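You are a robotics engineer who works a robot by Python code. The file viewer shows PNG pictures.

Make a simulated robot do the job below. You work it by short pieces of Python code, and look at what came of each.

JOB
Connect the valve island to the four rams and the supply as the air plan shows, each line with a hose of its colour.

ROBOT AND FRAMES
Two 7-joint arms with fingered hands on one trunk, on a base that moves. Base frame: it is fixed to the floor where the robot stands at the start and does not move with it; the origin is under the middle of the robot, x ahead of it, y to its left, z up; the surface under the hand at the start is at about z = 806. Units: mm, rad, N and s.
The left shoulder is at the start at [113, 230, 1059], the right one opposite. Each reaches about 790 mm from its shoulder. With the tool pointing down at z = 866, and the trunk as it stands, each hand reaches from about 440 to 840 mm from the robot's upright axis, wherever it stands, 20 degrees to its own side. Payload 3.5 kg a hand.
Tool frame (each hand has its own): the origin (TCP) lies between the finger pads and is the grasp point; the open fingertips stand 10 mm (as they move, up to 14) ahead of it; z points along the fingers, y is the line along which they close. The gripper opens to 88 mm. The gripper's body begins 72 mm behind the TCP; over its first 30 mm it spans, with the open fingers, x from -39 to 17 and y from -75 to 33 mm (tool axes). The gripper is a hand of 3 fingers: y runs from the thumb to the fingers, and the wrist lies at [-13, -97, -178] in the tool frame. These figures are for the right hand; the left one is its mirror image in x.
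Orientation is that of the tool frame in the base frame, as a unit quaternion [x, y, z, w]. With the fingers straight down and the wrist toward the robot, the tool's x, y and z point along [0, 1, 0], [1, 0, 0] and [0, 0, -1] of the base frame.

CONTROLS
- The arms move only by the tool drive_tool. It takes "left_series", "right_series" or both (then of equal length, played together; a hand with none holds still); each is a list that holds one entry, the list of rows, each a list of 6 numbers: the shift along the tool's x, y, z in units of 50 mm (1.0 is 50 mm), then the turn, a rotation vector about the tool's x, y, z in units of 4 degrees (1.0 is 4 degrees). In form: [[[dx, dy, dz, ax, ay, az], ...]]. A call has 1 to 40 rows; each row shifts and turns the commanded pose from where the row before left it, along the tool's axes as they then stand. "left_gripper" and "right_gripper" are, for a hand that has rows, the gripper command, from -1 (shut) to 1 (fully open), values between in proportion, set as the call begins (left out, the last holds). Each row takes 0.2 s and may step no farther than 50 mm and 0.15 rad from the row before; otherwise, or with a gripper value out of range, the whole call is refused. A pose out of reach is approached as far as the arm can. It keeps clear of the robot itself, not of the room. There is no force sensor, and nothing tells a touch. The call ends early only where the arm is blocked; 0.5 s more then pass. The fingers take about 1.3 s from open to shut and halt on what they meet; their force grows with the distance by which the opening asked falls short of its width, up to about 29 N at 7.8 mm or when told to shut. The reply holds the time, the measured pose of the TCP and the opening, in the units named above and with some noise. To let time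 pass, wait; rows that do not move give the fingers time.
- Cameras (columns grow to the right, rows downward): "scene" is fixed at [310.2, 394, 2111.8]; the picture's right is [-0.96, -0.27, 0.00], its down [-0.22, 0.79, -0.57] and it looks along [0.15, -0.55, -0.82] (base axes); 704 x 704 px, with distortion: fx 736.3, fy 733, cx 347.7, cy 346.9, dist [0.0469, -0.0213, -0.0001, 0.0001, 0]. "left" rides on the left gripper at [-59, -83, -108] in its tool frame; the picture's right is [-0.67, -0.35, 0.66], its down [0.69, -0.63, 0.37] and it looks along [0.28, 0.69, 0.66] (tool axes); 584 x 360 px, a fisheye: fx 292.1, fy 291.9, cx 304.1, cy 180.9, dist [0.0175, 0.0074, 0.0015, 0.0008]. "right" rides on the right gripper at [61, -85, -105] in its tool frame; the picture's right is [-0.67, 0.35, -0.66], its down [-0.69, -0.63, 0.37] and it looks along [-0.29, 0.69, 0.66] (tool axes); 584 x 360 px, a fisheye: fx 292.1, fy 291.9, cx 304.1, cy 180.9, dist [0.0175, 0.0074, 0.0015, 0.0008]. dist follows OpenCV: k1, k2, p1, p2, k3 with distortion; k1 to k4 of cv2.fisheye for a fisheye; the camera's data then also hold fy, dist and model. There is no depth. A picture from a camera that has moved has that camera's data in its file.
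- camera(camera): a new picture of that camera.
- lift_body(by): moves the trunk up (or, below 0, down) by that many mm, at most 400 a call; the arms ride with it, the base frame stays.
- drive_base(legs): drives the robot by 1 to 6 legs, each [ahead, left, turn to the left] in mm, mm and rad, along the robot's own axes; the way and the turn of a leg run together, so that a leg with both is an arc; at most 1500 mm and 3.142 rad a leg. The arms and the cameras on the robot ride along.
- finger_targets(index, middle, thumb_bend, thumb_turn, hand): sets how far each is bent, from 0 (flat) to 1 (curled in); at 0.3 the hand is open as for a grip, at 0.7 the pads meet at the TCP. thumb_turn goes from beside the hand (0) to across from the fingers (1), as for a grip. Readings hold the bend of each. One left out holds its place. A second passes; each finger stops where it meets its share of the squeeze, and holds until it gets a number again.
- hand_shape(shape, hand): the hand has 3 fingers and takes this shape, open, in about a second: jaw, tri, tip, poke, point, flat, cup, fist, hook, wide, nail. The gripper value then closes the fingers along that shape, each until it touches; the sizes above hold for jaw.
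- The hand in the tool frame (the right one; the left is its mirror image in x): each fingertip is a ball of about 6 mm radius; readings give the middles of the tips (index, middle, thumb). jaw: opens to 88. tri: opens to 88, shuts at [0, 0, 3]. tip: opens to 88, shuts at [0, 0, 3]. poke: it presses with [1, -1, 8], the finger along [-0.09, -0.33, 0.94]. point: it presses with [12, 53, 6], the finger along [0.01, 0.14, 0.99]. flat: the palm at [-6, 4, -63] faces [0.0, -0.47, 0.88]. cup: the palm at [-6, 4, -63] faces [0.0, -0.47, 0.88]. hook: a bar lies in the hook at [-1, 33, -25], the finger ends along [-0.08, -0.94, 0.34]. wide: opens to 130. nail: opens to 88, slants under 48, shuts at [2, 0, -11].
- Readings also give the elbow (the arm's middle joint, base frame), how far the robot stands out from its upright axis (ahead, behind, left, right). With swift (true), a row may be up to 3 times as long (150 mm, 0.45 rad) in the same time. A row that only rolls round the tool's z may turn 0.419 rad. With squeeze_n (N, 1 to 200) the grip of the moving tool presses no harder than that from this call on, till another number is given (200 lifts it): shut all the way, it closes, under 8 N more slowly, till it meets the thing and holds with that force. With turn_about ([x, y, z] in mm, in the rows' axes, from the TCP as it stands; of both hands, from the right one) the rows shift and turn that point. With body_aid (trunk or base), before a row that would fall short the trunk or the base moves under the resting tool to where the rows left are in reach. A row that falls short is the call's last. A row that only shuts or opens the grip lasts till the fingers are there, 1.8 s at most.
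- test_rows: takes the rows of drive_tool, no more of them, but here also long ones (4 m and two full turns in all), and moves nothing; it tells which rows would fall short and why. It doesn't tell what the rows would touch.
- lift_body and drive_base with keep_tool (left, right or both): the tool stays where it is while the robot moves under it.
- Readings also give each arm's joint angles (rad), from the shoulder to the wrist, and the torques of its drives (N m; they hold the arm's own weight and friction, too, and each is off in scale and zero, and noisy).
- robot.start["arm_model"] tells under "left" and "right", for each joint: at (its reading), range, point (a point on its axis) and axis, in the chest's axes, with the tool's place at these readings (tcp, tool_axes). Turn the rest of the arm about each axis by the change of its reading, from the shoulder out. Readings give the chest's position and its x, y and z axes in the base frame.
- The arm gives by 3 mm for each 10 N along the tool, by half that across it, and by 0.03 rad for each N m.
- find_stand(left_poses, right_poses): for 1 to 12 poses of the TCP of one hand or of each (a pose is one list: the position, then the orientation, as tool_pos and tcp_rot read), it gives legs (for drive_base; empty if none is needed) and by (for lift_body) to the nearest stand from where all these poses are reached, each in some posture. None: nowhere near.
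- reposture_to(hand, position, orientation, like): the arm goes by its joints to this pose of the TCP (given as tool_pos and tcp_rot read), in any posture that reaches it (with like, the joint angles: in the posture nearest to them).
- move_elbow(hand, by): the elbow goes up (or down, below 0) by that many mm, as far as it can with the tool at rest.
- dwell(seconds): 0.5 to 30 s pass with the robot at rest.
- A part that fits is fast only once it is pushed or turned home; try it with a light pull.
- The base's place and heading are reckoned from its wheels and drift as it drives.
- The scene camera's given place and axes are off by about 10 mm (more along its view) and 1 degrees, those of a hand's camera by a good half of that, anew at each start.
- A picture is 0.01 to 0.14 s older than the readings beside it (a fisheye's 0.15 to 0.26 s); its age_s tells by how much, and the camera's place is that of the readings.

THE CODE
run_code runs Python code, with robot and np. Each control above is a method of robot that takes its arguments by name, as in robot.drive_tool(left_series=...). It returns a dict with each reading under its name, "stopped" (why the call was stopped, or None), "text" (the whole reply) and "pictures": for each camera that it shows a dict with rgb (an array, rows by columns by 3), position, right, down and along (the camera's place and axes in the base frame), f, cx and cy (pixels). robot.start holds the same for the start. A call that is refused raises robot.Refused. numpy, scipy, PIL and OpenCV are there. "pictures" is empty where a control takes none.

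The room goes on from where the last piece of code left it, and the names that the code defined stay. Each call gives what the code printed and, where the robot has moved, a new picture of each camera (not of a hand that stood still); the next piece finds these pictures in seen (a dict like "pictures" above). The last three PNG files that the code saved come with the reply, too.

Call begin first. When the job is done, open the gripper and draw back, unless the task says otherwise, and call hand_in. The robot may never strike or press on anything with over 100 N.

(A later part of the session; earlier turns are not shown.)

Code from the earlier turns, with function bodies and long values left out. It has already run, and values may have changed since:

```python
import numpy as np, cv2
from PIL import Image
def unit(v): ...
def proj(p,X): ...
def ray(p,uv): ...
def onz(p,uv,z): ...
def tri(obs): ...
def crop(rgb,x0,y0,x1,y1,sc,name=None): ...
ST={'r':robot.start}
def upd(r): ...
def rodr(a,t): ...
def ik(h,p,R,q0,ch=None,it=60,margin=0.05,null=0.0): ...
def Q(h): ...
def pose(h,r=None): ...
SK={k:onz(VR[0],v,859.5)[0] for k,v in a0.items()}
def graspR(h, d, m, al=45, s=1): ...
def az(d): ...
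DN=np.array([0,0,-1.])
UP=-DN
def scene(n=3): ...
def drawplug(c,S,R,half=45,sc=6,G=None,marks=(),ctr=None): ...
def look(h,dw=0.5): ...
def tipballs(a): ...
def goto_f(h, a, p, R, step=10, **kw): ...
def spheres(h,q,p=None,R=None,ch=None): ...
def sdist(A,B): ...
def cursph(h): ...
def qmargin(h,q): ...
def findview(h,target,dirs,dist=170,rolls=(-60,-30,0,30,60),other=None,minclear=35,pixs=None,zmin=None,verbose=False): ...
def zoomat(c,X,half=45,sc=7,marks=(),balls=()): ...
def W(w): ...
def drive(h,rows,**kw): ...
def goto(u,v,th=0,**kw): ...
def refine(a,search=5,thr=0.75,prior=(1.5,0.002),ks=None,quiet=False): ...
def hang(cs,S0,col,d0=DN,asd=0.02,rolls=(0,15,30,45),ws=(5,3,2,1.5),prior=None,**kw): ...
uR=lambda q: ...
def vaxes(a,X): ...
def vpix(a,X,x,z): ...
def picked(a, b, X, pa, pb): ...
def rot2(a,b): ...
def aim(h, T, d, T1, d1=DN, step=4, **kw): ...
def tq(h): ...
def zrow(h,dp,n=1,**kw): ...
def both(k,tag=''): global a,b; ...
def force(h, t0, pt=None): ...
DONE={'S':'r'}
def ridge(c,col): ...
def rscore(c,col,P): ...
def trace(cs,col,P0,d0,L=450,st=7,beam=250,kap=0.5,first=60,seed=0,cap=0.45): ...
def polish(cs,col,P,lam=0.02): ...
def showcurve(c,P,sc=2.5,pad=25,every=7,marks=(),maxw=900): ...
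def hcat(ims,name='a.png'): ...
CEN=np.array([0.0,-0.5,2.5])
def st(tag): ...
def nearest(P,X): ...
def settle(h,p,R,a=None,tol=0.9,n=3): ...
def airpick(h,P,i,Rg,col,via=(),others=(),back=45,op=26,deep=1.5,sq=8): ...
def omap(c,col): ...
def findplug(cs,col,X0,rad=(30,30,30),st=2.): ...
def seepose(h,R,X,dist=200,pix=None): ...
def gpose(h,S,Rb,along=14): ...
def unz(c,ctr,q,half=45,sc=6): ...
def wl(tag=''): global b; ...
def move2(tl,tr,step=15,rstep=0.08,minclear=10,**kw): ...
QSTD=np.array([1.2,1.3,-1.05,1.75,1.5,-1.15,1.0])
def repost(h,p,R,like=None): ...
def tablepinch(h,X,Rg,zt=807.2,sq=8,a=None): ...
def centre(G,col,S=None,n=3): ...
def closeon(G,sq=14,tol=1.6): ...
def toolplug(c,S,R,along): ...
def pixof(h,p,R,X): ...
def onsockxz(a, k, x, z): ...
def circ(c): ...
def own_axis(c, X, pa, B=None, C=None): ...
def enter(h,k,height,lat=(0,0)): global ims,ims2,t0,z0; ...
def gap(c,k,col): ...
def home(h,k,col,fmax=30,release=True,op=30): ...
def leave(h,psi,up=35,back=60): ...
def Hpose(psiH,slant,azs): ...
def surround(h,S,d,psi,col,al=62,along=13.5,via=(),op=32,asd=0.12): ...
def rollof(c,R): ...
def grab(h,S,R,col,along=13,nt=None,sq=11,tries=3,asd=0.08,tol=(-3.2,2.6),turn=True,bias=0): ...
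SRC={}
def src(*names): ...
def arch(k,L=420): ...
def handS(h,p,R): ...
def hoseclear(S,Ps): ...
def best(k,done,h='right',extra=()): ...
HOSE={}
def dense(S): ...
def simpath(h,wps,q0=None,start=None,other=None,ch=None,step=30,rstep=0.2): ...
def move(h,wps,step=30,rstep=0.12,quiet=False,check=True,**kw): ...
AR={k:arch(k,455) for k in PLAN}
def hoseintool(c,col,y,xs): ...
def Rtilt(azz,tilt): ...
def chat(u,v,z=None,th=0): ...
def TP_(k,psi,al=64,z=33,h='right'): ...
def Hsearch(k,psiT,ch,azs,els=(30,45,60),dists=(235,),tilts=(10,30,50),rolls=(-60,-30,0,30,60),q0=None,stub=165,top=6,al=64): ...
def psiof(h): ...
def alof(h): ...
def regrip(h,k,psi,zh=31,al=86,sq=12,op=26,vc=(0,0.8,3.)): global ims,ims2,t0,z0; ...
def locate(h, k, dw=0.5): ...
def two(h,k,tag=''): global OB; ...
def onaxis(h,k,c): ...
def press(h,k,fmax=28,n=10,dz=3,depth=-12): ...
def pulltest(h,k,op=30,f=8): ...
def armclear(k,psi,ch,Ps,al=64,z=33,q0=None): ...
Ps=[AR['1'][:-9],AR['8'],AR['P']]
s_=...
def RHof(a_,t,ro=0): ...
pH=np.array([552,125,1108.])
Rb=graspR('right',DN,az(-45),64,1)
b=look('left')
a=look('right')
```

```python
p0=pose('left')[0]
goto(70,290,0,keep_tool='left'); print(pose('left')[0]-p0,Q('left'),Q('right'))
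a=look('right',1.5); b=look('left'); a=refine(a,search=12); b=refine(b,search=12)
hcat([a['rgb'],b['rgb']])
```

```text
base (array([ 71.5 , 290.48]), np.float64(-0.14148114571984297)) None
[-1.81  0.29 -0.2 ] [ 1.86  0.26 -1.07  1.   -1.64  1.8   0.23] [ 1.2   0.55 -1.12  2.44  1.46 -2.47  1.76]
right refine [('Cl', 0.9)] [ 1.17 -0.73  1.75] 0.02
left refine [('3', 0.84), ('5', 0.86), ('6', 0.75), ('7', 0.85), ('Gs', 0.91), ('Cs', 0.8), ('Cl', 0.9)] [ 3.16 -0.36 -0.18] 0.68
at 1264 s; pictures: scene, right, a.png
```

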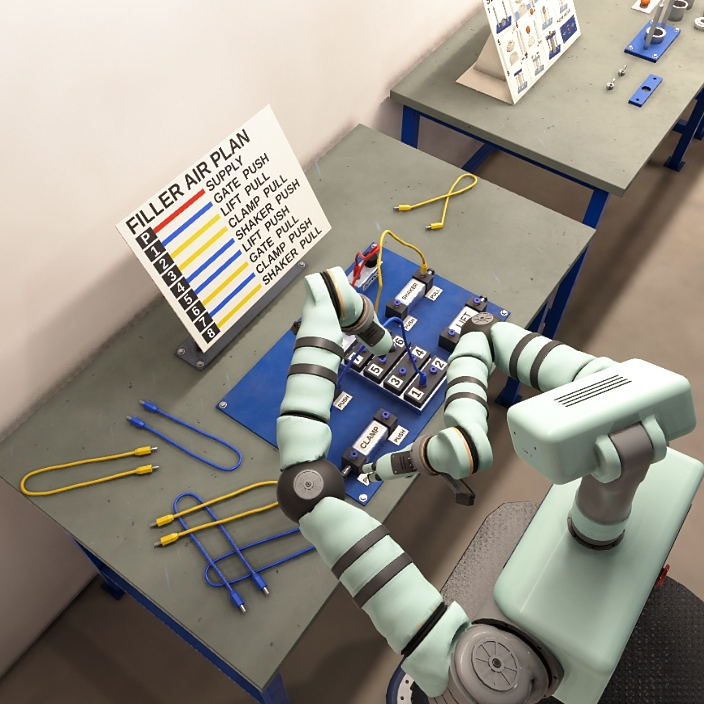

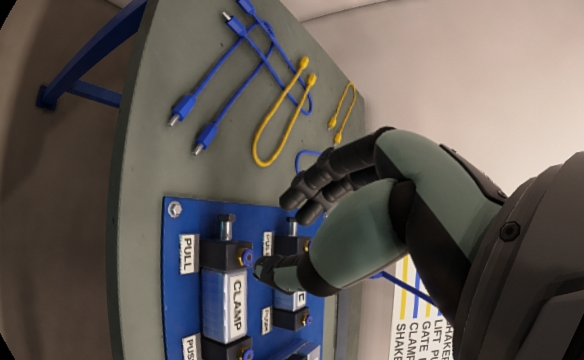

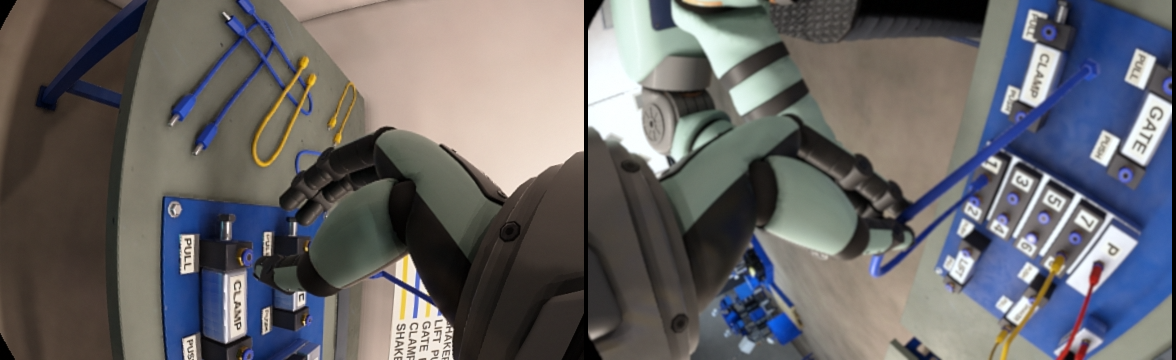

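```python
r=ray(b,np.array([[505,70.]]))[0]; pHh=b['fp']
ts=np.arange(100,400.); X=b['position']+ts[np.argmin([abs(np.linalg.norm(b['position']+t*r-pHh)-178)+ (t<200)*100 for t in ts])]*r; print(X)
Rb=graspR('right',DN,az(-55),63,1); pv=seepose('right',Rb,X,dist=190,pix=(225,215)); print(pv)
move('right',[((470,240,1000),Rb),(pv,Rb)],step=20)
a=refine(look('right',1.0)); b=refine(look('left')); hcat([a['rgb'],b['rgb']])
```

```text
[596.51 212.16 960.41]
[ 590.4   204.84 1010.04]
Traceback (most recent call last):
  File "code234", line 4, in <module>
    move('right',[((470,240,1000),Rb),(pv,Rb)],step=20)
    ~~~~^^^^^^^^^^^^^^^^^^^^^^^^^^^^^^^^^^^^^^^^^^^^^^^
Halt: test: right hand would fall short: row 8 (row 8: the arm would meet the other arm; short by 13.0 mm and 0.0 rad; the last pose is in reach with the trunk moved by -50.0 mm; with body_aid the robot looks for a place from which the rows are in reach)
right fingertips at the last pose, as now bent (base frame): [[542.0, -272.0, 1006.0], [545.0, -284.0, 1012.0], [502.0, -288.0, 1009.0]]
at 1264 s; pictures: scene
```

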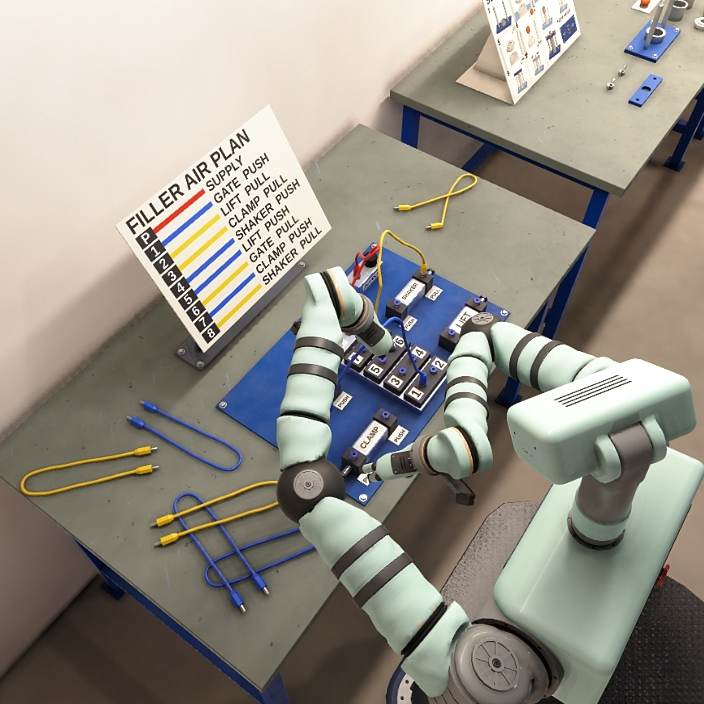

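```python
limb=np.array([SK['1']+[0,0,30+t*200]+t**2*np.array([25,60,10.]) for t in np.linspace(0,1,12)])
for psi in (-70,-55,-40,-25):
    for al in (55,62):
        Rb=graspR('right',DN,az(psi),al,1); pb=X-Rb@CEN
        w=simpath('right',[(pb-55*az(psi),Rb),(pb,Rb)]); print(psi,al,w,round(hoseclear(dense(spheres('right',w['q'],pb,Rb)),[limb])))
```

```text
-70 55 {'err': 0.0, 'margin': 0.19, 'env': 105.17, 'other': -26.67, 'hose': 191.64, 'q': array([ 1.63,  0.65, -1.47,  1.86,  1.39, -2.  ,  1.7 ])} 28
-70 62 {'err': 0.0, 'margin': 0.19, 'env': 105.77, 'other': -26.49, 'hose': 190.93, 'q': array([ 1.54,  0.7 , -1.35,  1.88,  1.36, -1.94,  1.64])} 25
-55 55 {'err': 0.0, 'margin': 0.16, 'env': 105.3, 'other': -14.27, 'hose': 191.32, 'q': array([ 1.45,  0.74, -1.29,  1.97,  1.17, -1.85,  1.33])} 27
-55 62 {'err': 0.0, 'margin': 0.16, 'env': 105.78, 'other': -23.76, 'hose': 185.61, 'q': array([ 1.38,  0.76, -1.18,  1.96,  1.2 , -1.77,  1.26])} 24
-40 55 {'err': 0.0, 'margin': 0.14, 'env': 105.62, 'other': -11.5, 'hose': 184.65, 'q': array([ 1.3 ,  0.81, -1.14,  2.03,  1.05, -1.62,  0.93])} 32
-40 62 {'err': 0.0, 'margin': 0.14, 'env': 105.94, 'other': -33.53, 'hose': 180.12, 'q': array([ 1.25,  0.81, -1.04,  2.  ,  1.14, -1.57,  0.85])} 23
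-25 55 {'err': 0.0, 'margin': 0.12, 'env': 105.84, 'other': -31.9, 'hose': 183.89, 'q': array([ 1.15,  0.85, -0.97,  2.05,  1.05, -1.39,  0.48])} 28
-25 62 {'err': 0.0, 'margin': 0.13, 'env': 106.2, 'other': -52.5, 'hose': 178.68, 'q': array([ 1.12,  0.83, -0.89,  1.99,  1.2 , -1.39,  0.42])} 15
at 1264 s; pictures: none, as the robot has not moved
```

```python
pl,Rl=pose('left'); print(X-pl,Rl.T@(X-pl))
out=[]
for aH,el,D in [(50,55,250),(60,50,250),(40,58,250),(70,50,250),(60,58,255)]:
    p=SK['1']+[0,0,30]+D*(az(aH)*np.cos(np.radians(el))+UP*np.sin(np.radians(el)))
    for ap in (90,105,120,135):
        for ro in (-45,-30,-15,0,15):
            R_=RHof(ap,32,ro); q,e,er=ik('left',p,R_,Q('left'),it=50,null=0.2)
            if e>2: continue
            SL=spheres('left',q,p,R_); Xs=p+98*az(ap-7)+[0,0,-149]
            for psi in (-60,-45,-30):
                Rb=graspR('right',DN,az(psi),60,1); pb=Xs-Rb@CEN; qr,e,er=ik('right',pb,Rb,Q('right'),it=40,null=0.2); SR=spheres('right',qr,pb,Rb)
                co=sdist(SL,SR); m=min(qmargin('left',q),qmargin('right',qr)); hc=hoseclear(dense(SL),list(HOSE.values()))
                out.append((min(co,40)/40+min(m,0.4)/0.4+min(hc,20)/20-abs(ap-aH)/150,aH,el,ap,ro,psi,round(co),round(m,2),round(hc),p.round(),Xs.round()))
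out.sort(key=lambda x:-x[0])
for o in out[:10]: print(o)
```

```text
[  47.19   87.63 -148.89] [-162.49   24.57   71.17]
(2.7666666666666666, 70, 50, 105, 0, -45, 41, 0.45, 230, array([ 561.,  163., 1083.]), array([547., 260., 934.]))
(np.float64(2.69228033154167), 60, 50, 105, -15, -45, 40, 0.51, 211, array([ 586.,  151., 1083.]), array([573., 248., 934.]))
(2.6666666666666665, 70, 50, 120, 15, -60, 43, 0.43, 231, array([ 561.,  163., 1083.]), array([523., 253., 934.]))
(2.6422789905623896, 60, 50, 105, 0, -60, 42, 0.38, 207, array([ 586.,  151., 1083.]), array([573., 248., 934.]))
(2.6422789905623896, 60, 50, 105, 0, -45, 48, 0.38, 207, array([ 586.,  151., 1083.]), array([573., 248., 934.]))
(np.float64(2.636366492085375), 60, 58, 105, -15, -45, 37, 0.4, 209, array([ 574.,  129., 1108.]), array([560., 226., 959.]))
(np.float64(2.6335602865416172), 60, 50, 105, -15, -60, 37, 0.59, 211, array([ 586.,  151., 1083.]), array([573., 248., 934.]))
(2.6333333333333333, 50, 55, 105, -15, -60, 45, 0.56, 187, array([ 598.,  121., 1096.]), array([585., 219., 947.]))
(2.6333333333333333, 50, 55, 105, -15, -45, 44, 0.49, 187, array([ 598.,  121., 1096.]), array([585., 219., 947.]))
(np.float64(2.6213945285574325), 70, 50, 120, 0, -60, 38, 0.43, 232, array([ 561.,  163., 1083.]), array([523., 253., 934.]))
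at 1264 s; pictures: none, as the robot has not moved
```

```python
move('left',[((598,121,1096),RHof(105,32,-15))],step=6,rstep=0.04,quiet=True)
b=refine(look('left',2.0)); a=look('right'); hcat([a['rgb'],b['rgb']]); print(proj(b,[585,219,947]))
```

```text
left refine [('3', 0.78), ('5', 0.82), ('6', 0.79), ('7', 0.81), ('Gs', 0.9), ('Cs', 0.9), ('Cl', 0.92)] [ 3.56 -0.68  0.02] 0.21
[[523.45  83.71]]
at 1270 s; pictures: scene, left, a.png
```

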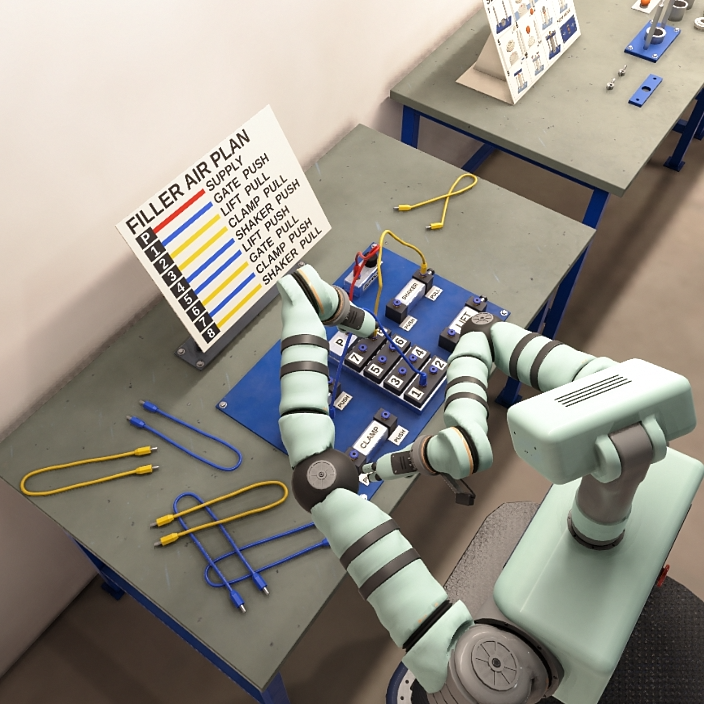

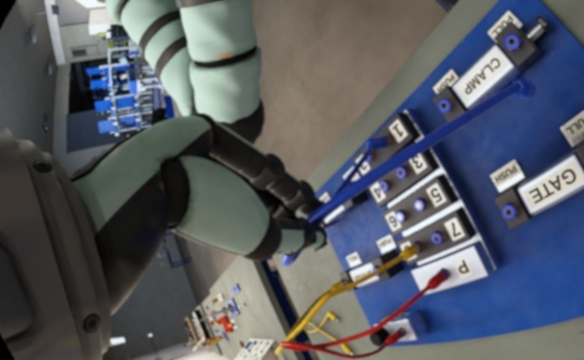

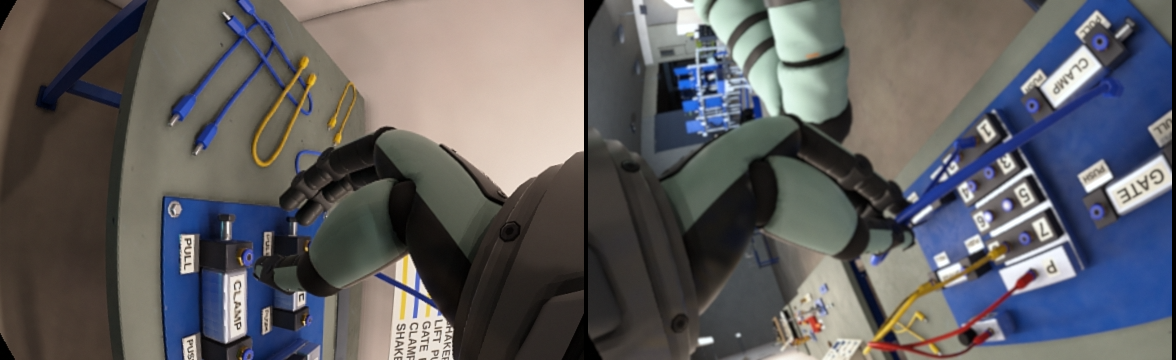

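```python
b=look('left'); r=ray(b,np.array([[524,88.]]))[0]
X=b['position']+ts[np.argmin([abs(np.linalg.norm(b['position']+t*r-b['fp'])-178)+ (t<200)*100 for t in ts])]*r; print(X)
Rb=graspR('right',DN,az(-55),60,1); pb=X-Rb@CEN; pv=pb-45*az(-55)+[0,0,32]; print(pixof('right',pv,Rb,X))
move('right',[(pv-[40,0,0],Rb),(pv,Rb)],step=15,grip=W(32))
a=look('right',1.0); hcat([zoomat(a,X,60,6,marks=[X]),zoomat(b,X,40,8,marks=[X])])
```

```text
[583.24 217.98 945.61]
[263.32 273.25]
right at [555.18 257.64 980.6 ] err [-1.95  1.49  0.83] rot 0.3 w 30.8 margin 0.49
at 1274 s; pictures: scene, right, a.png
```

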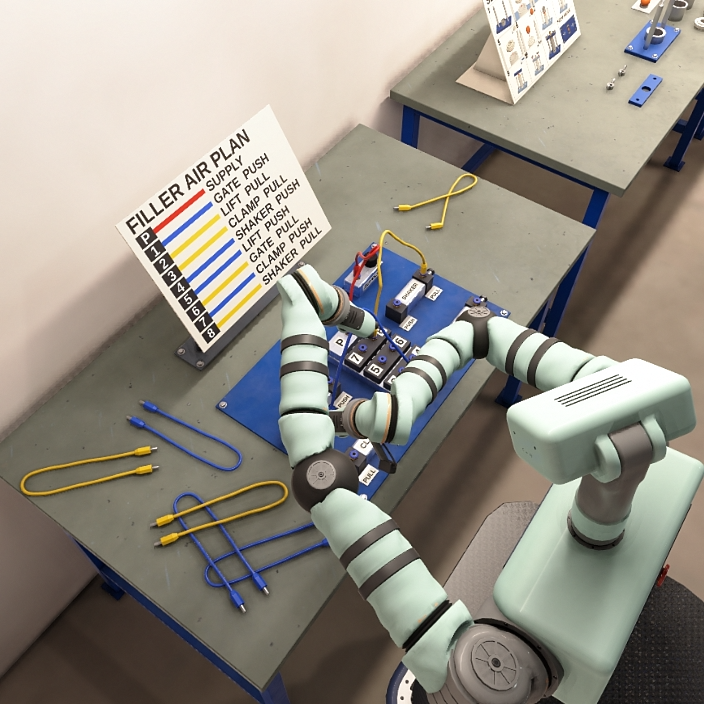

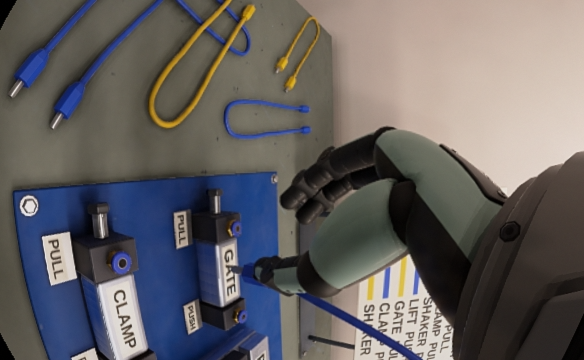

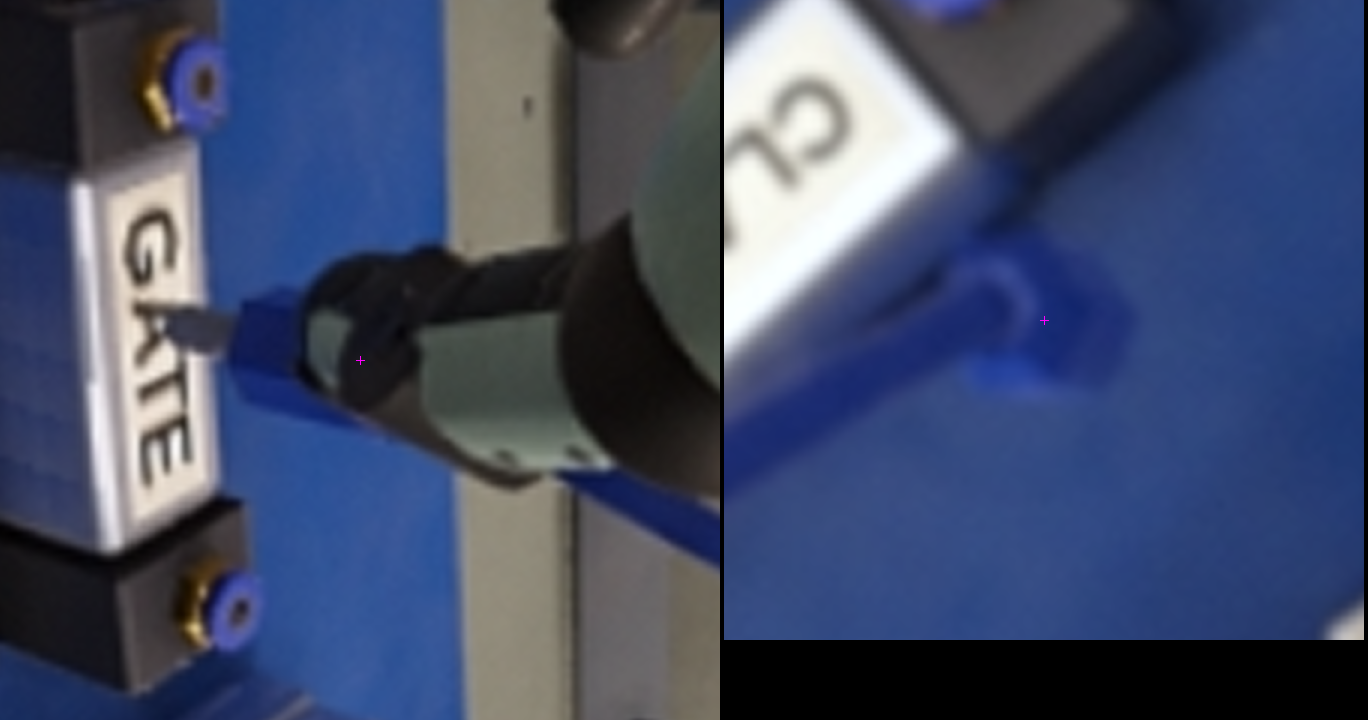

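```python
code='''
def surround2(h,S,d,psi,col,al=62,along=13.5,via=(),op=32,asd=0.15,pre=55,other=None):
    d=unit(d); Rb=graspR(h,d,az(psi),al,1); pb=np.asarray(S,float)-along*d-Rb@CEN; m=unit(az(psi)-d*(az(psi)@d))
    move(h,list(via)+[(pb-pre*m,Rb)],step=25,grip=W(op),squeeze_n=200,quiet=True)
    move(h,[(pb-3*m,Rb)],step=10,quiet=True); c=look(h,1.0)
    return multifit(c,S,d,col,asd,along)
def multifit(c,S,d,col,asd=0.15,along=13.5,rad=6):
    v=unit(S-c['position']); e=unit(np.cross(d,v)); best=None; res=[]
    for x,z in [(0,0),(rad,0),(-rad,0),(0,rad),(0,-rad)]:
        try: S1,R1,im=hang([c],S+x*e+z*d,col,d0=d,asd=asd,balls=tipballs(c),rolls=(0,20,40))[:3]
        except Exception as ex: continue
        O,q,wt=im['E'][0]; sc=float(np.sum(wt*np.exp(-0.5*(((O[:,6:8]-q)*O[:,4:6]).sum(1)/0.5)**2))); res.append(round(sc))
        if best is None or sc>best[0]: best=(sc,S1,R1,im)
    sc,S,R,im=best; o,B=toolplug(c,S,R,along)
    print('plug',S,R[:,2],'n,y,along',o,'d tool',B[:,2],'rms %.2f'%im['rms'],im['n'],'roll %.0f'%rollof(c,R),res)
    Image.fromarray(drawplug(c,S,R,half=60,sc=5)).save('a.png'); return S,R
'''
open('lib43.py','w').write(code); exec(code)
d0=unit(DN+0.2*az(95))
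S,R=surround2('right',X+15*d0,d0,-55,'b',al=61,pre=40)
```

```text
plug [583.84 217.14 931.07] [-0.1  -0.01 -0.99] n,y,along [-4.09  0.74 -0.1 ] d tool [ 0.37 -0.19  0.91] rms 0.21 [91] roll 22 [73, 16, 26, 40, 72]
at 1277 s; pictures: scene, right, a.png
```

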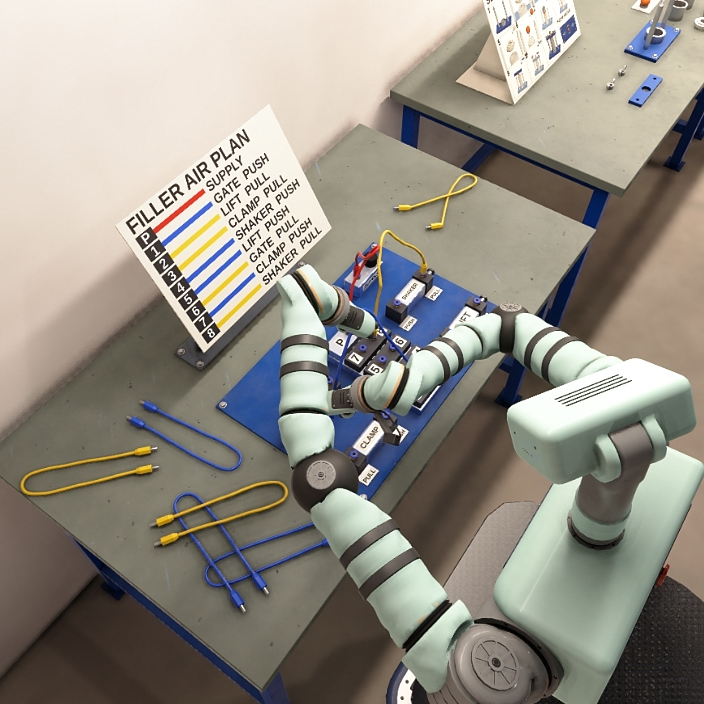

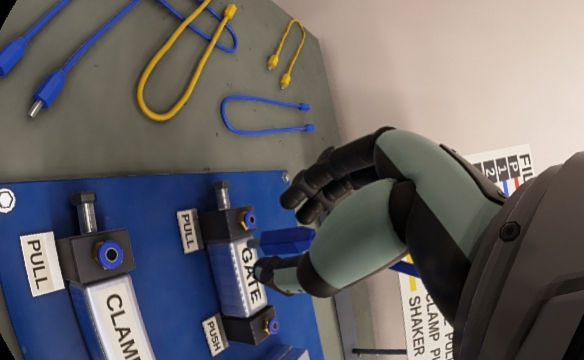

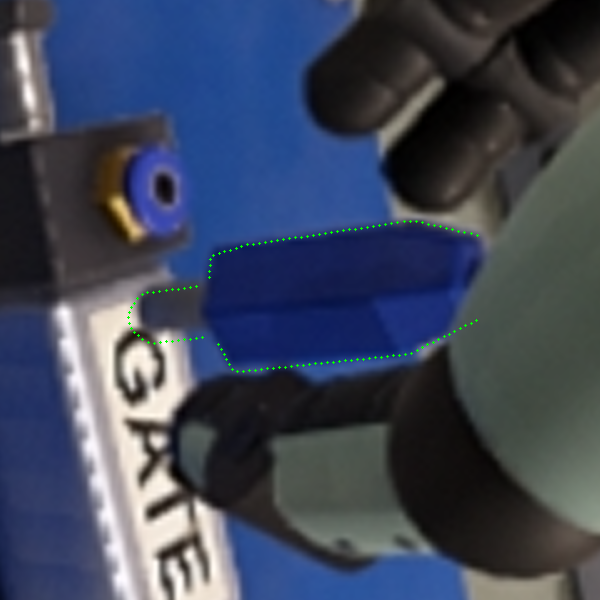

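```python
Rb=graspR('right',DN,az(-55),62,1); c=look('right')
goto_f('right',c,S+[0,0,13.5]-Rb@CEN-1.0*az(-55),Rb,step=5,quiet=True); c=look('right',0.8); b=look('left')
S,R=multifit(c,S,DN,'b',asd=0.06,rad=2)
hcat([drawplug(c,S,R,half=50,sc=6),drawplug(b,S,R,half=30,sc=10)])
```

```text
plug [582.66 218.52 933.12] [-0.02  0.   -1.  ] n,y,along [ 0.61  0.16 -1.05] d tool [ 0.49 -0.02  0.87] rms 0.21 [100] roll 19 [83, 15, 83, 82, 84]
at 1280 s; pictures: scene, right, a.png
```

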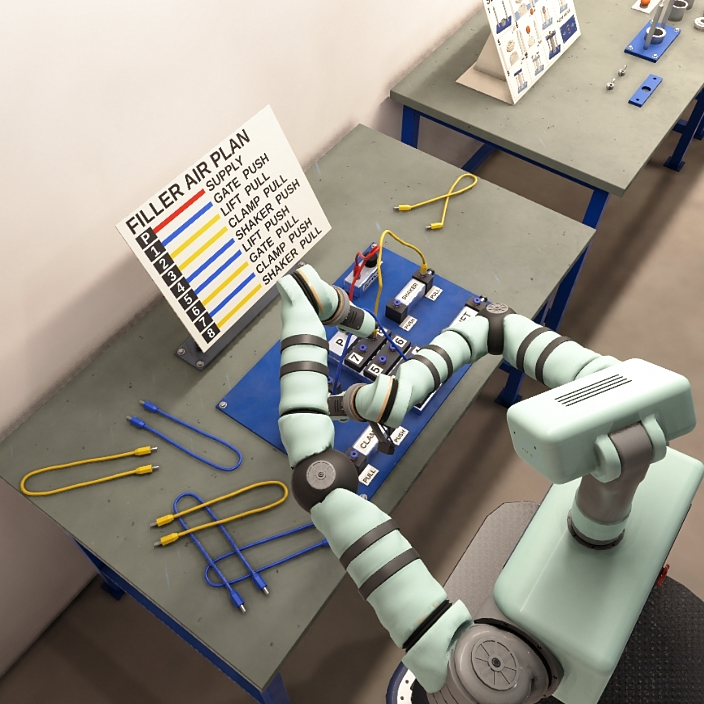

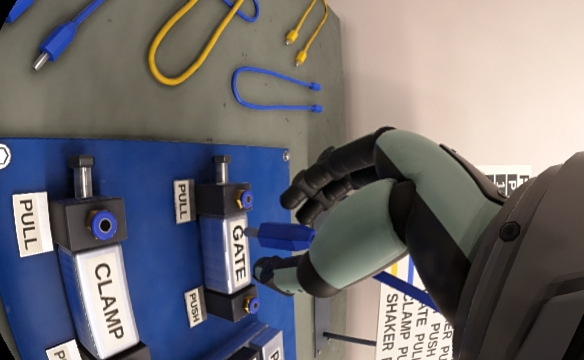

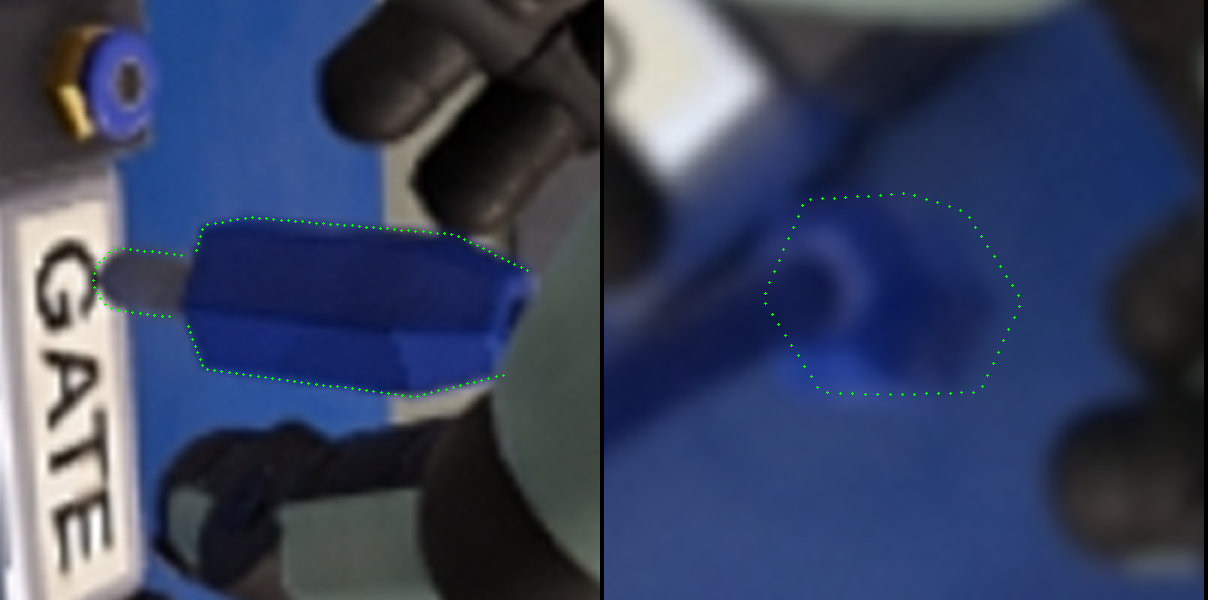

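```python
c=grab('right',S,R,'b',nt=1.0,asd=0.05)
```

```text
n,y,along [ 0.73  0.08 -0.66] rms 0.20 [101] d [ 0.49 -0.02  0.87] roll 20
 n,y,along [0.85 0.35 0.41] rms 0.18 [100] d [ 0.5  -0.03  0.87] roll 29
closed [ 8.3  9.7  2.7 -6.9  8.4  2.9  0.  -8.8  2. ] diff 1.3
firm [ 6.5 10.2  3.2 -6.9  8.4  2.9  0.  -8.8  2. ]
at 1288 s; pictures: scene, right, a.png
```

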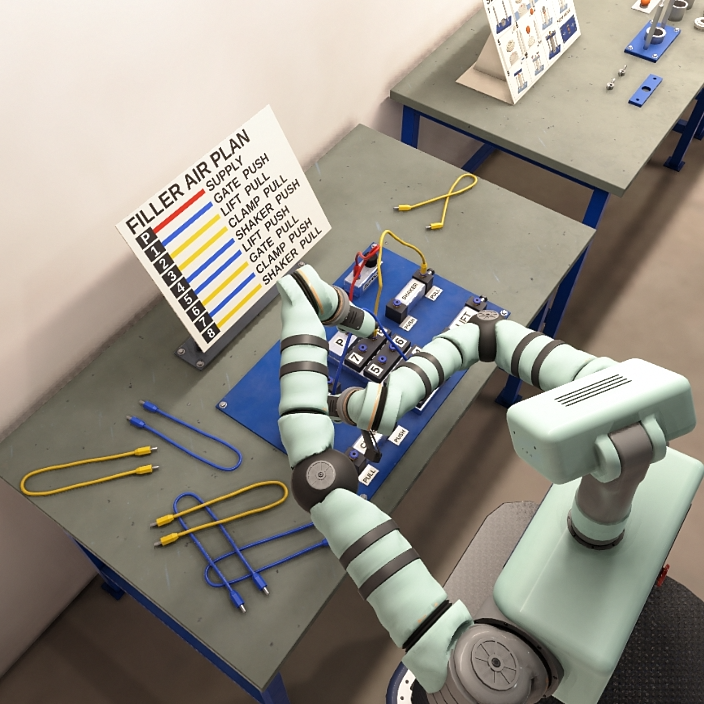

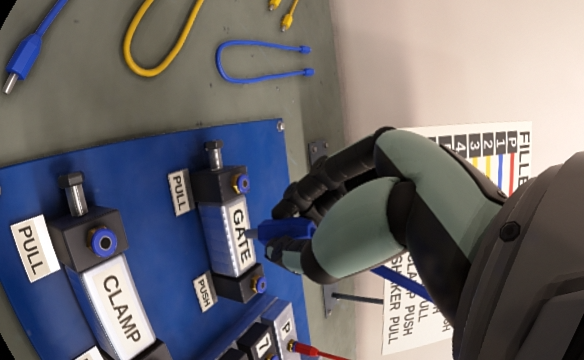

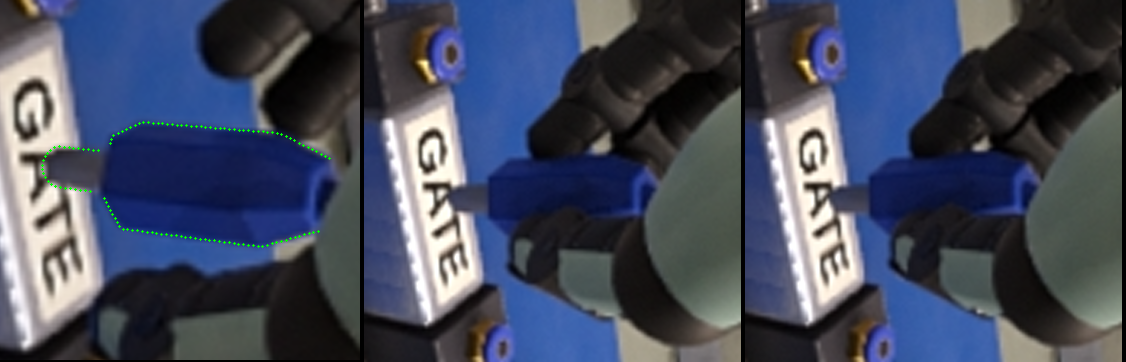

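```python
drive('left',[[0]*6]*2,grip=W(40),squeeze_n=200)
p,R_=pose('left'); move('left',[(p-25*R_[:,2],None),(p-70*R_[:,2]+[0,20,10],None)],step=12,quiet=True)
c=look('right'); print(c['tips'].ravel(),psiof('right'))
k='Gs'; pT,RT=TP_(k,-65,62,27+25); qT=ik('right',pT,RT,Q('right'),it=50,null=0.2)[0]; O=spheres('right',qT,pT,RT)
vl=findview('left',SK[k]+[0,0,20],[az(a_)+0.38*UP for a_ in (55,70,85)],dist=200,other=O,minclear=25,verbose=True)
for v in vl[:3]: print(simpath('left',[((680,300,1150),None),v[1:3]]))
```

```text
[ 7.2  3.9  3.7 -8.5  1.4  3.1  0.  -1.   1.8] -65.38439497994537
at 1293 s; pictures: scene, right, left
```

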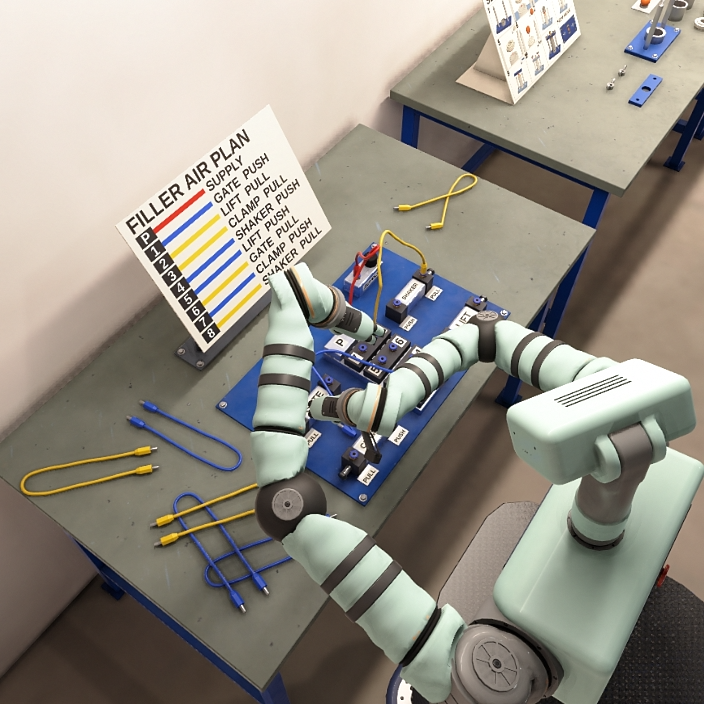

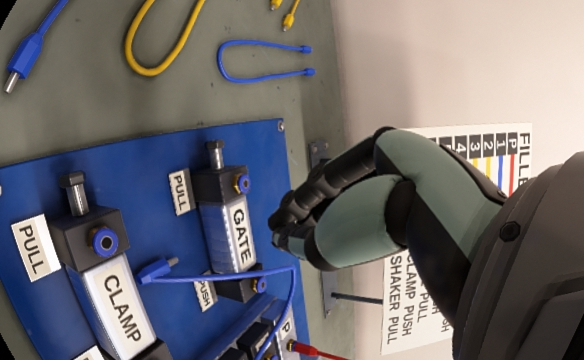

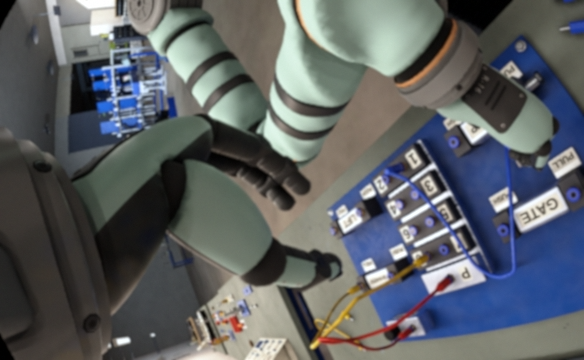

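```python
a=refine(look('right')); b=refine(look('left')); s=scene(3)
hcat([crop(a['rgb'],110,220,330,360,4),crop(b['rgb'],370,120,560,300,4)])
Image.fromarray(crop(s['rgb'],280,300,460,460,4.5)).save('b.png')
print(tri([(a,np.array([296,268.])),(b,np.array([512,272.]))]))
print(onz(a,np.array([[140,279.]]),815),onz(a,np.array([[176,260.]]),815))
```

```text
right refine [('Gs', 0.88), ('Gl', 0.91), ('Cl', 0.87)] [ 3.6  -1.12 -0.63] 0.33
left refine [('Gs', 0.87), ('Gl', 0.9), ('Cs', 0.87)] [ 3.26 -0.74 -0.56] 0.12
(array([724.46, 104.95, 867.53]), array([ 0.  ,  0.01,  0.02, -0.  ]))
[[563.43 170.45 815.  ]] [[604.42 168.55 815.  ]]
at 1294 s; pictures: scene, a.png, b.png
```

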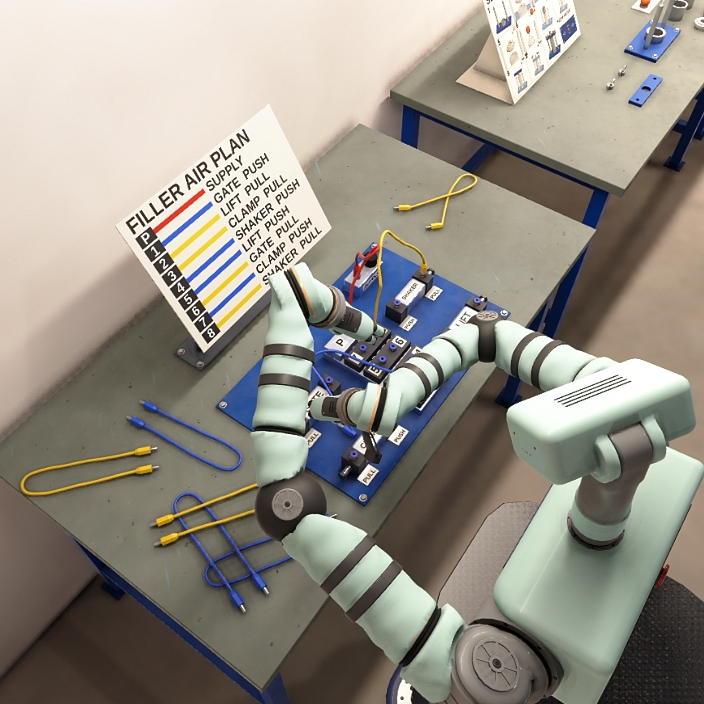

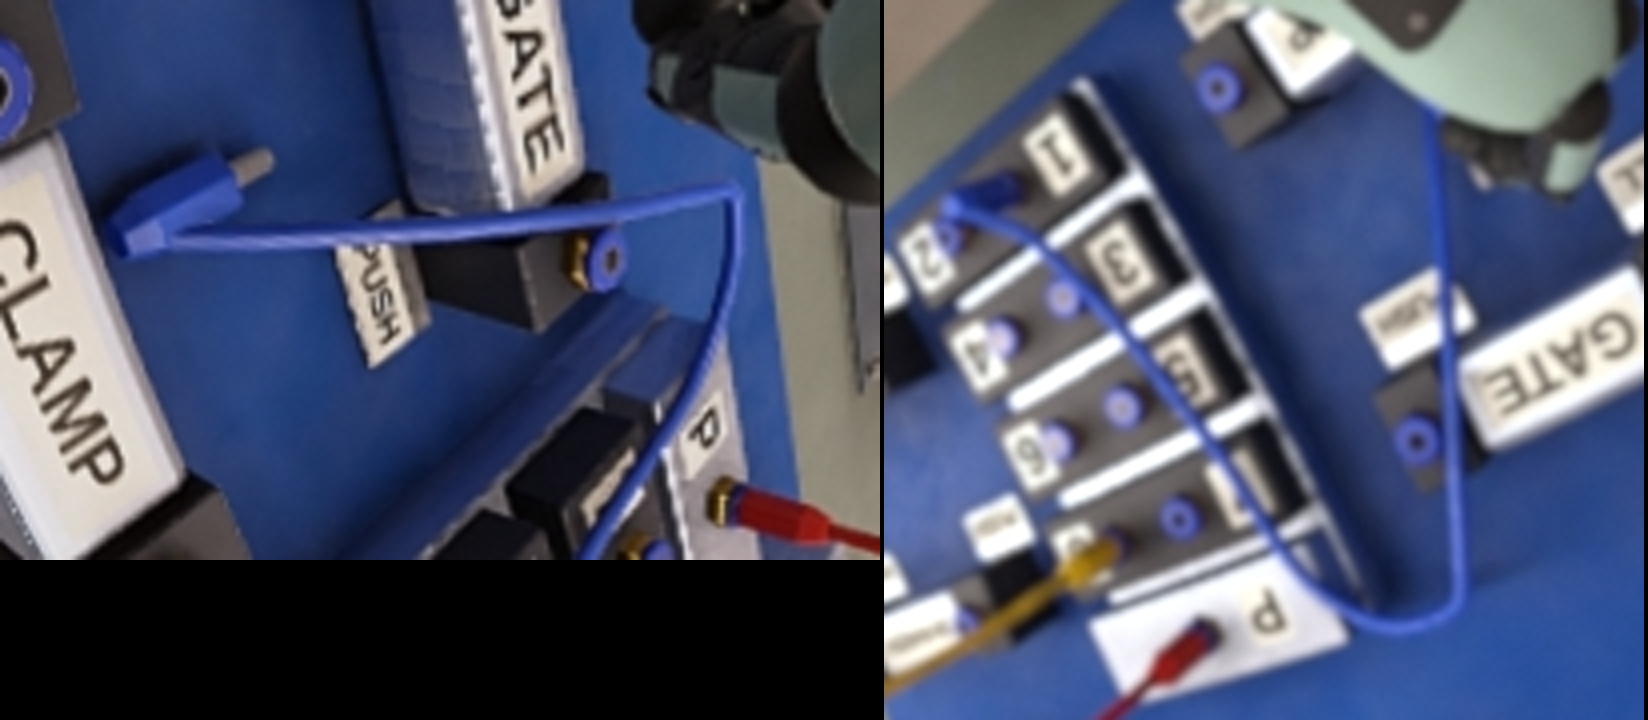

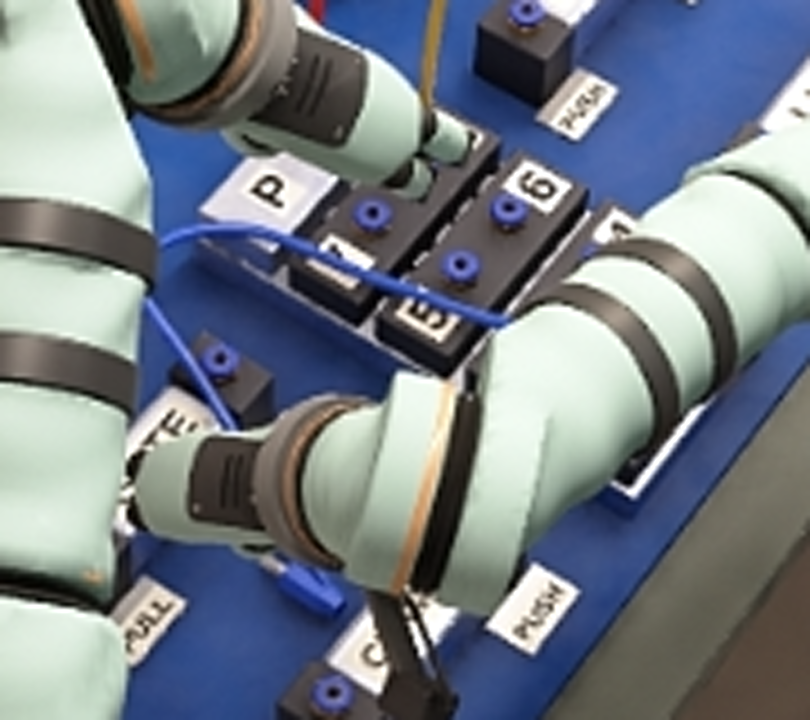

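```python
def rt(): 
    r=ST['r']; return look('right')['tips'].ravel(),{k:v for k,v in r.items() if k.startswith('right') and ('bend' in k or 'squeeze' in k or 'grip' in k)}
print(rt())
drive('right',[[0]*6],grip=W(25)); r=drive('right',[[0]*6],grip=-1,squeeze_n=11); print(rt()); print(rt())
r=drive('left',[[0]*6]*2,grip=W(30),squeeze_n=200); print(rt()); print(r['text'][:1500])
```

```text
(array([ 7.2,  3.9,  3.7, -8.5,  1.4,  3.1,  0. , -1. ,  1.8]), {'right_grip_width': 0.2, 'right_bend': [0.71, 0.72, 0.71, 1.0]})
(array([ 6.9, -1.4,  3.4, -7.5,  1.5,  3.5, -0.9, -3. ,  2.1]), {'right_grip_width': 0.0, 'right_bend': [0.7, 0.71, 0.7, 1.0]})
(array([ 6.6, -1.4,  1.3, -7.6,  1.4,  1.5, -0.9, -3. ,  2.1]), {'right_grip_width': 0.0, 'right_bend': [0.71, 0.71, 0.7, 1.0]})
(array([ 7.1,  1.7,  2.2, -7.7,  1. ,  1.7,  0.5, -1.5,  1.8]), {'right_grip_width': 0.0, 'right_bend': [0.7, 0.72, 0.7, 1.0]})
clock: 1301.3
left_tool_pos: [493.6, -306.6, 1162.7]
left_tcp_rot: [-0.668, 0.68, -0.277, -0.118]
left_grip_width: 27.9
left_shape: tri
left_bend: [0.56, 0.56, 0.57, 1.0]
left_fingertips: [[-6.9, 20.4, 4.0], [6.6, 21.1, 3.1], [-0.2, -22.0, 2.8]]
left_joint angles: [1.874, 0.4, -0.99, 1.045, -1.602, 1.778, 0.73]
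left_joint torques: [14.69, 5.39, 4.14, 0.73, 0.14, 0.05, 0.07]
left_elbow: [477.9, 43.8, 1238.3]
right_tool_pos: [520.8, -266.4, 947.2]
right_tcp_rot: [0.659, 0.711, -0.169, 0.18]
right_grip_width: 0.0
right_shape: tri
right_bend: [0.7, 0.72, 0.7, 1.0]
right_fingertips: [[7.1, 1.7, 2.2], [-7.7, 1.0, 1.7], [0.5, -1.5, 1.8]]
right_joint angles: [1.178, 0.559, -0.976, 1.937, 1.21, -2.227, 1.463]
right_joint torques: [13.18, 2.47, 5.28, 1.82, -0.4, -0.21, 0.03]
right_elbow: [269.6, -439.2, 1051.7]
left joints allow a turn about the tool's z of: [6.283, -1.745]
trunk travel left (down, up): [-234.0, 221.0]
robot x, y, heading: [66.1, -22.5, -0.357]
stands out: [574.0, 246.0, 299.0, 380.0]
chest position: [75.4, -27.7, 1157.3]
chest axes: [[0.93, -0.3428, -0.1329], [0.3459, 0.9383, 0.0004], [0.1246, -0.0463, 0.9911]]
at 1302 s; pictures: scene, left
```

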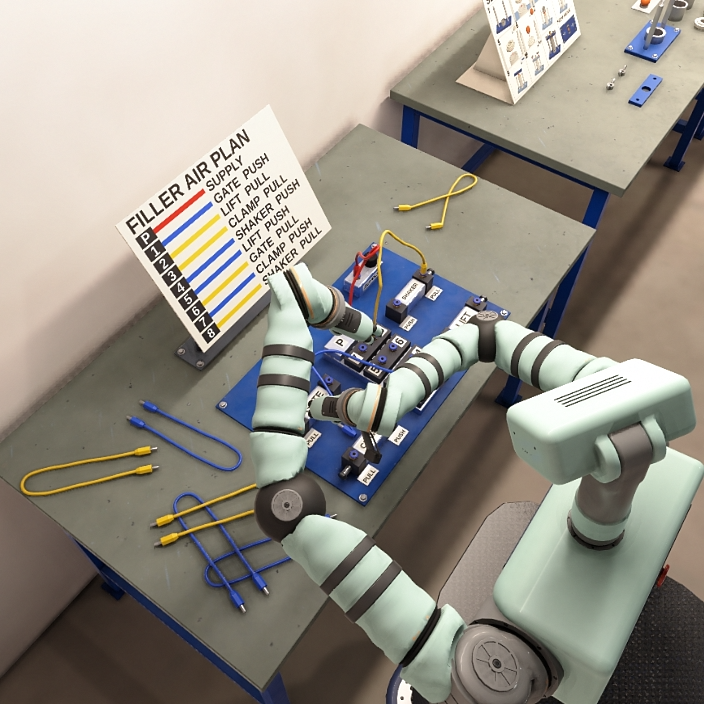

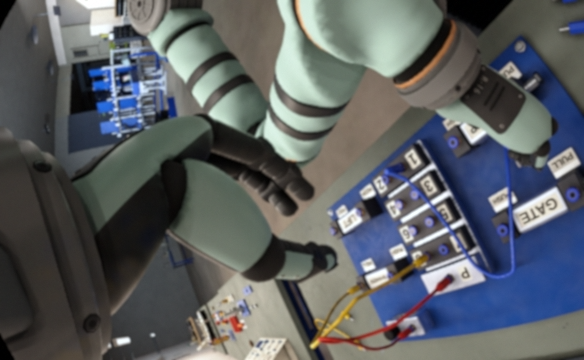

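```python
def rt(tag): upd(robot.dwell(seconds=1.0)); r=ST['r']; print(tag,np.array(r['right_fingertips']).ravel(),r['right_bend'])
for rep in range(2):
    drive('right',[[0]*6],grip=W(25)); drive('right',[[0]*6],grip=-1,squeeze_n=6); rt('6N'); rt('wait'); rt('wait')
    drive('left',[[0]*6]*2,grip=W(36)); rt('left, no squeeze given')
    drive('left',[[0]*6]*2,grip=W(30),squeeze_n=200); rt('left 200')
    drive('right',[[0]*6]*2,grip=-1,squeeze_n=200); rt('right 200')
drive('right',[[0]*6],grip=W(25))
```

```text
6N [ 7.   2.3  4.3 -8.   1.9  2.7  0.2 -3.5  2.5] [0.7, 0.71, 0.7, 1.0]
wait [ 7.5  0.6  2.4 -7.   2.1  3.6 -0.7 -4.4  3.2] [0.7, 0.71, 0.7, 1.0]
wait [ 6.8  1.3  3.4 -7.   2.1  3.6  0.  -3.7  2.6] [0.7, 0.71, 0.7, 1.0]
left, no squeeze given [ 8.   2.2  3.4 -7.1  1.9  3.6  0.2 -2.8  3. ] [0.7, 0.71, 0.7, 1.0]
left 200 [ 8.   2.2  3.4 -7.1  1.9  3.6  0.2 -2.8  3. ] [0.7, 0.71, 0.7, 1.0]
right 200 [ 6.8 -0.3  2.6 -7.6  1.   2.6  0.2 -1.5  2.1] [0.7, 0.72, 0.7, 1.0]
6N [ 7.1 -0.7  2.7 -7.6  1.4  3.1 -0.7 -4.5  3. ] [0.7, 0.71, 0.7, 1.0]
wait [ 7.1 -0.7  2.7 -7.6  1.4  3.1 -0.7 -4.5  3. ] [0.7, 0.71, 0.7, 1.0]
wait [ 7.1 -0.7  2.7 -7.6  1.4  3.1 -0.7 -4.5  3. ] [0.7, 0.71, 0.7, 1.0]
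left, no squeeze given [ 7.   1.1  3.3 -7.6  1.4  3.1 -0.7 -4.5  3. ] [0.7, 0.71, 0.7, 1.0]
left 200 [ 7.   1.1  3.3 -7.6  1.4  3.1 -0.7 -4.5  3. ] [0.7, 0.71, 0.7, 1.0]
right 200 [ 5.7 -2.2  2.  -7.3 -5.4 -0.6  0.1  8.1 -1.9] [0.72, 0.75, 0.7, 1.0]
at 1331 s; pictures: scene, right
```

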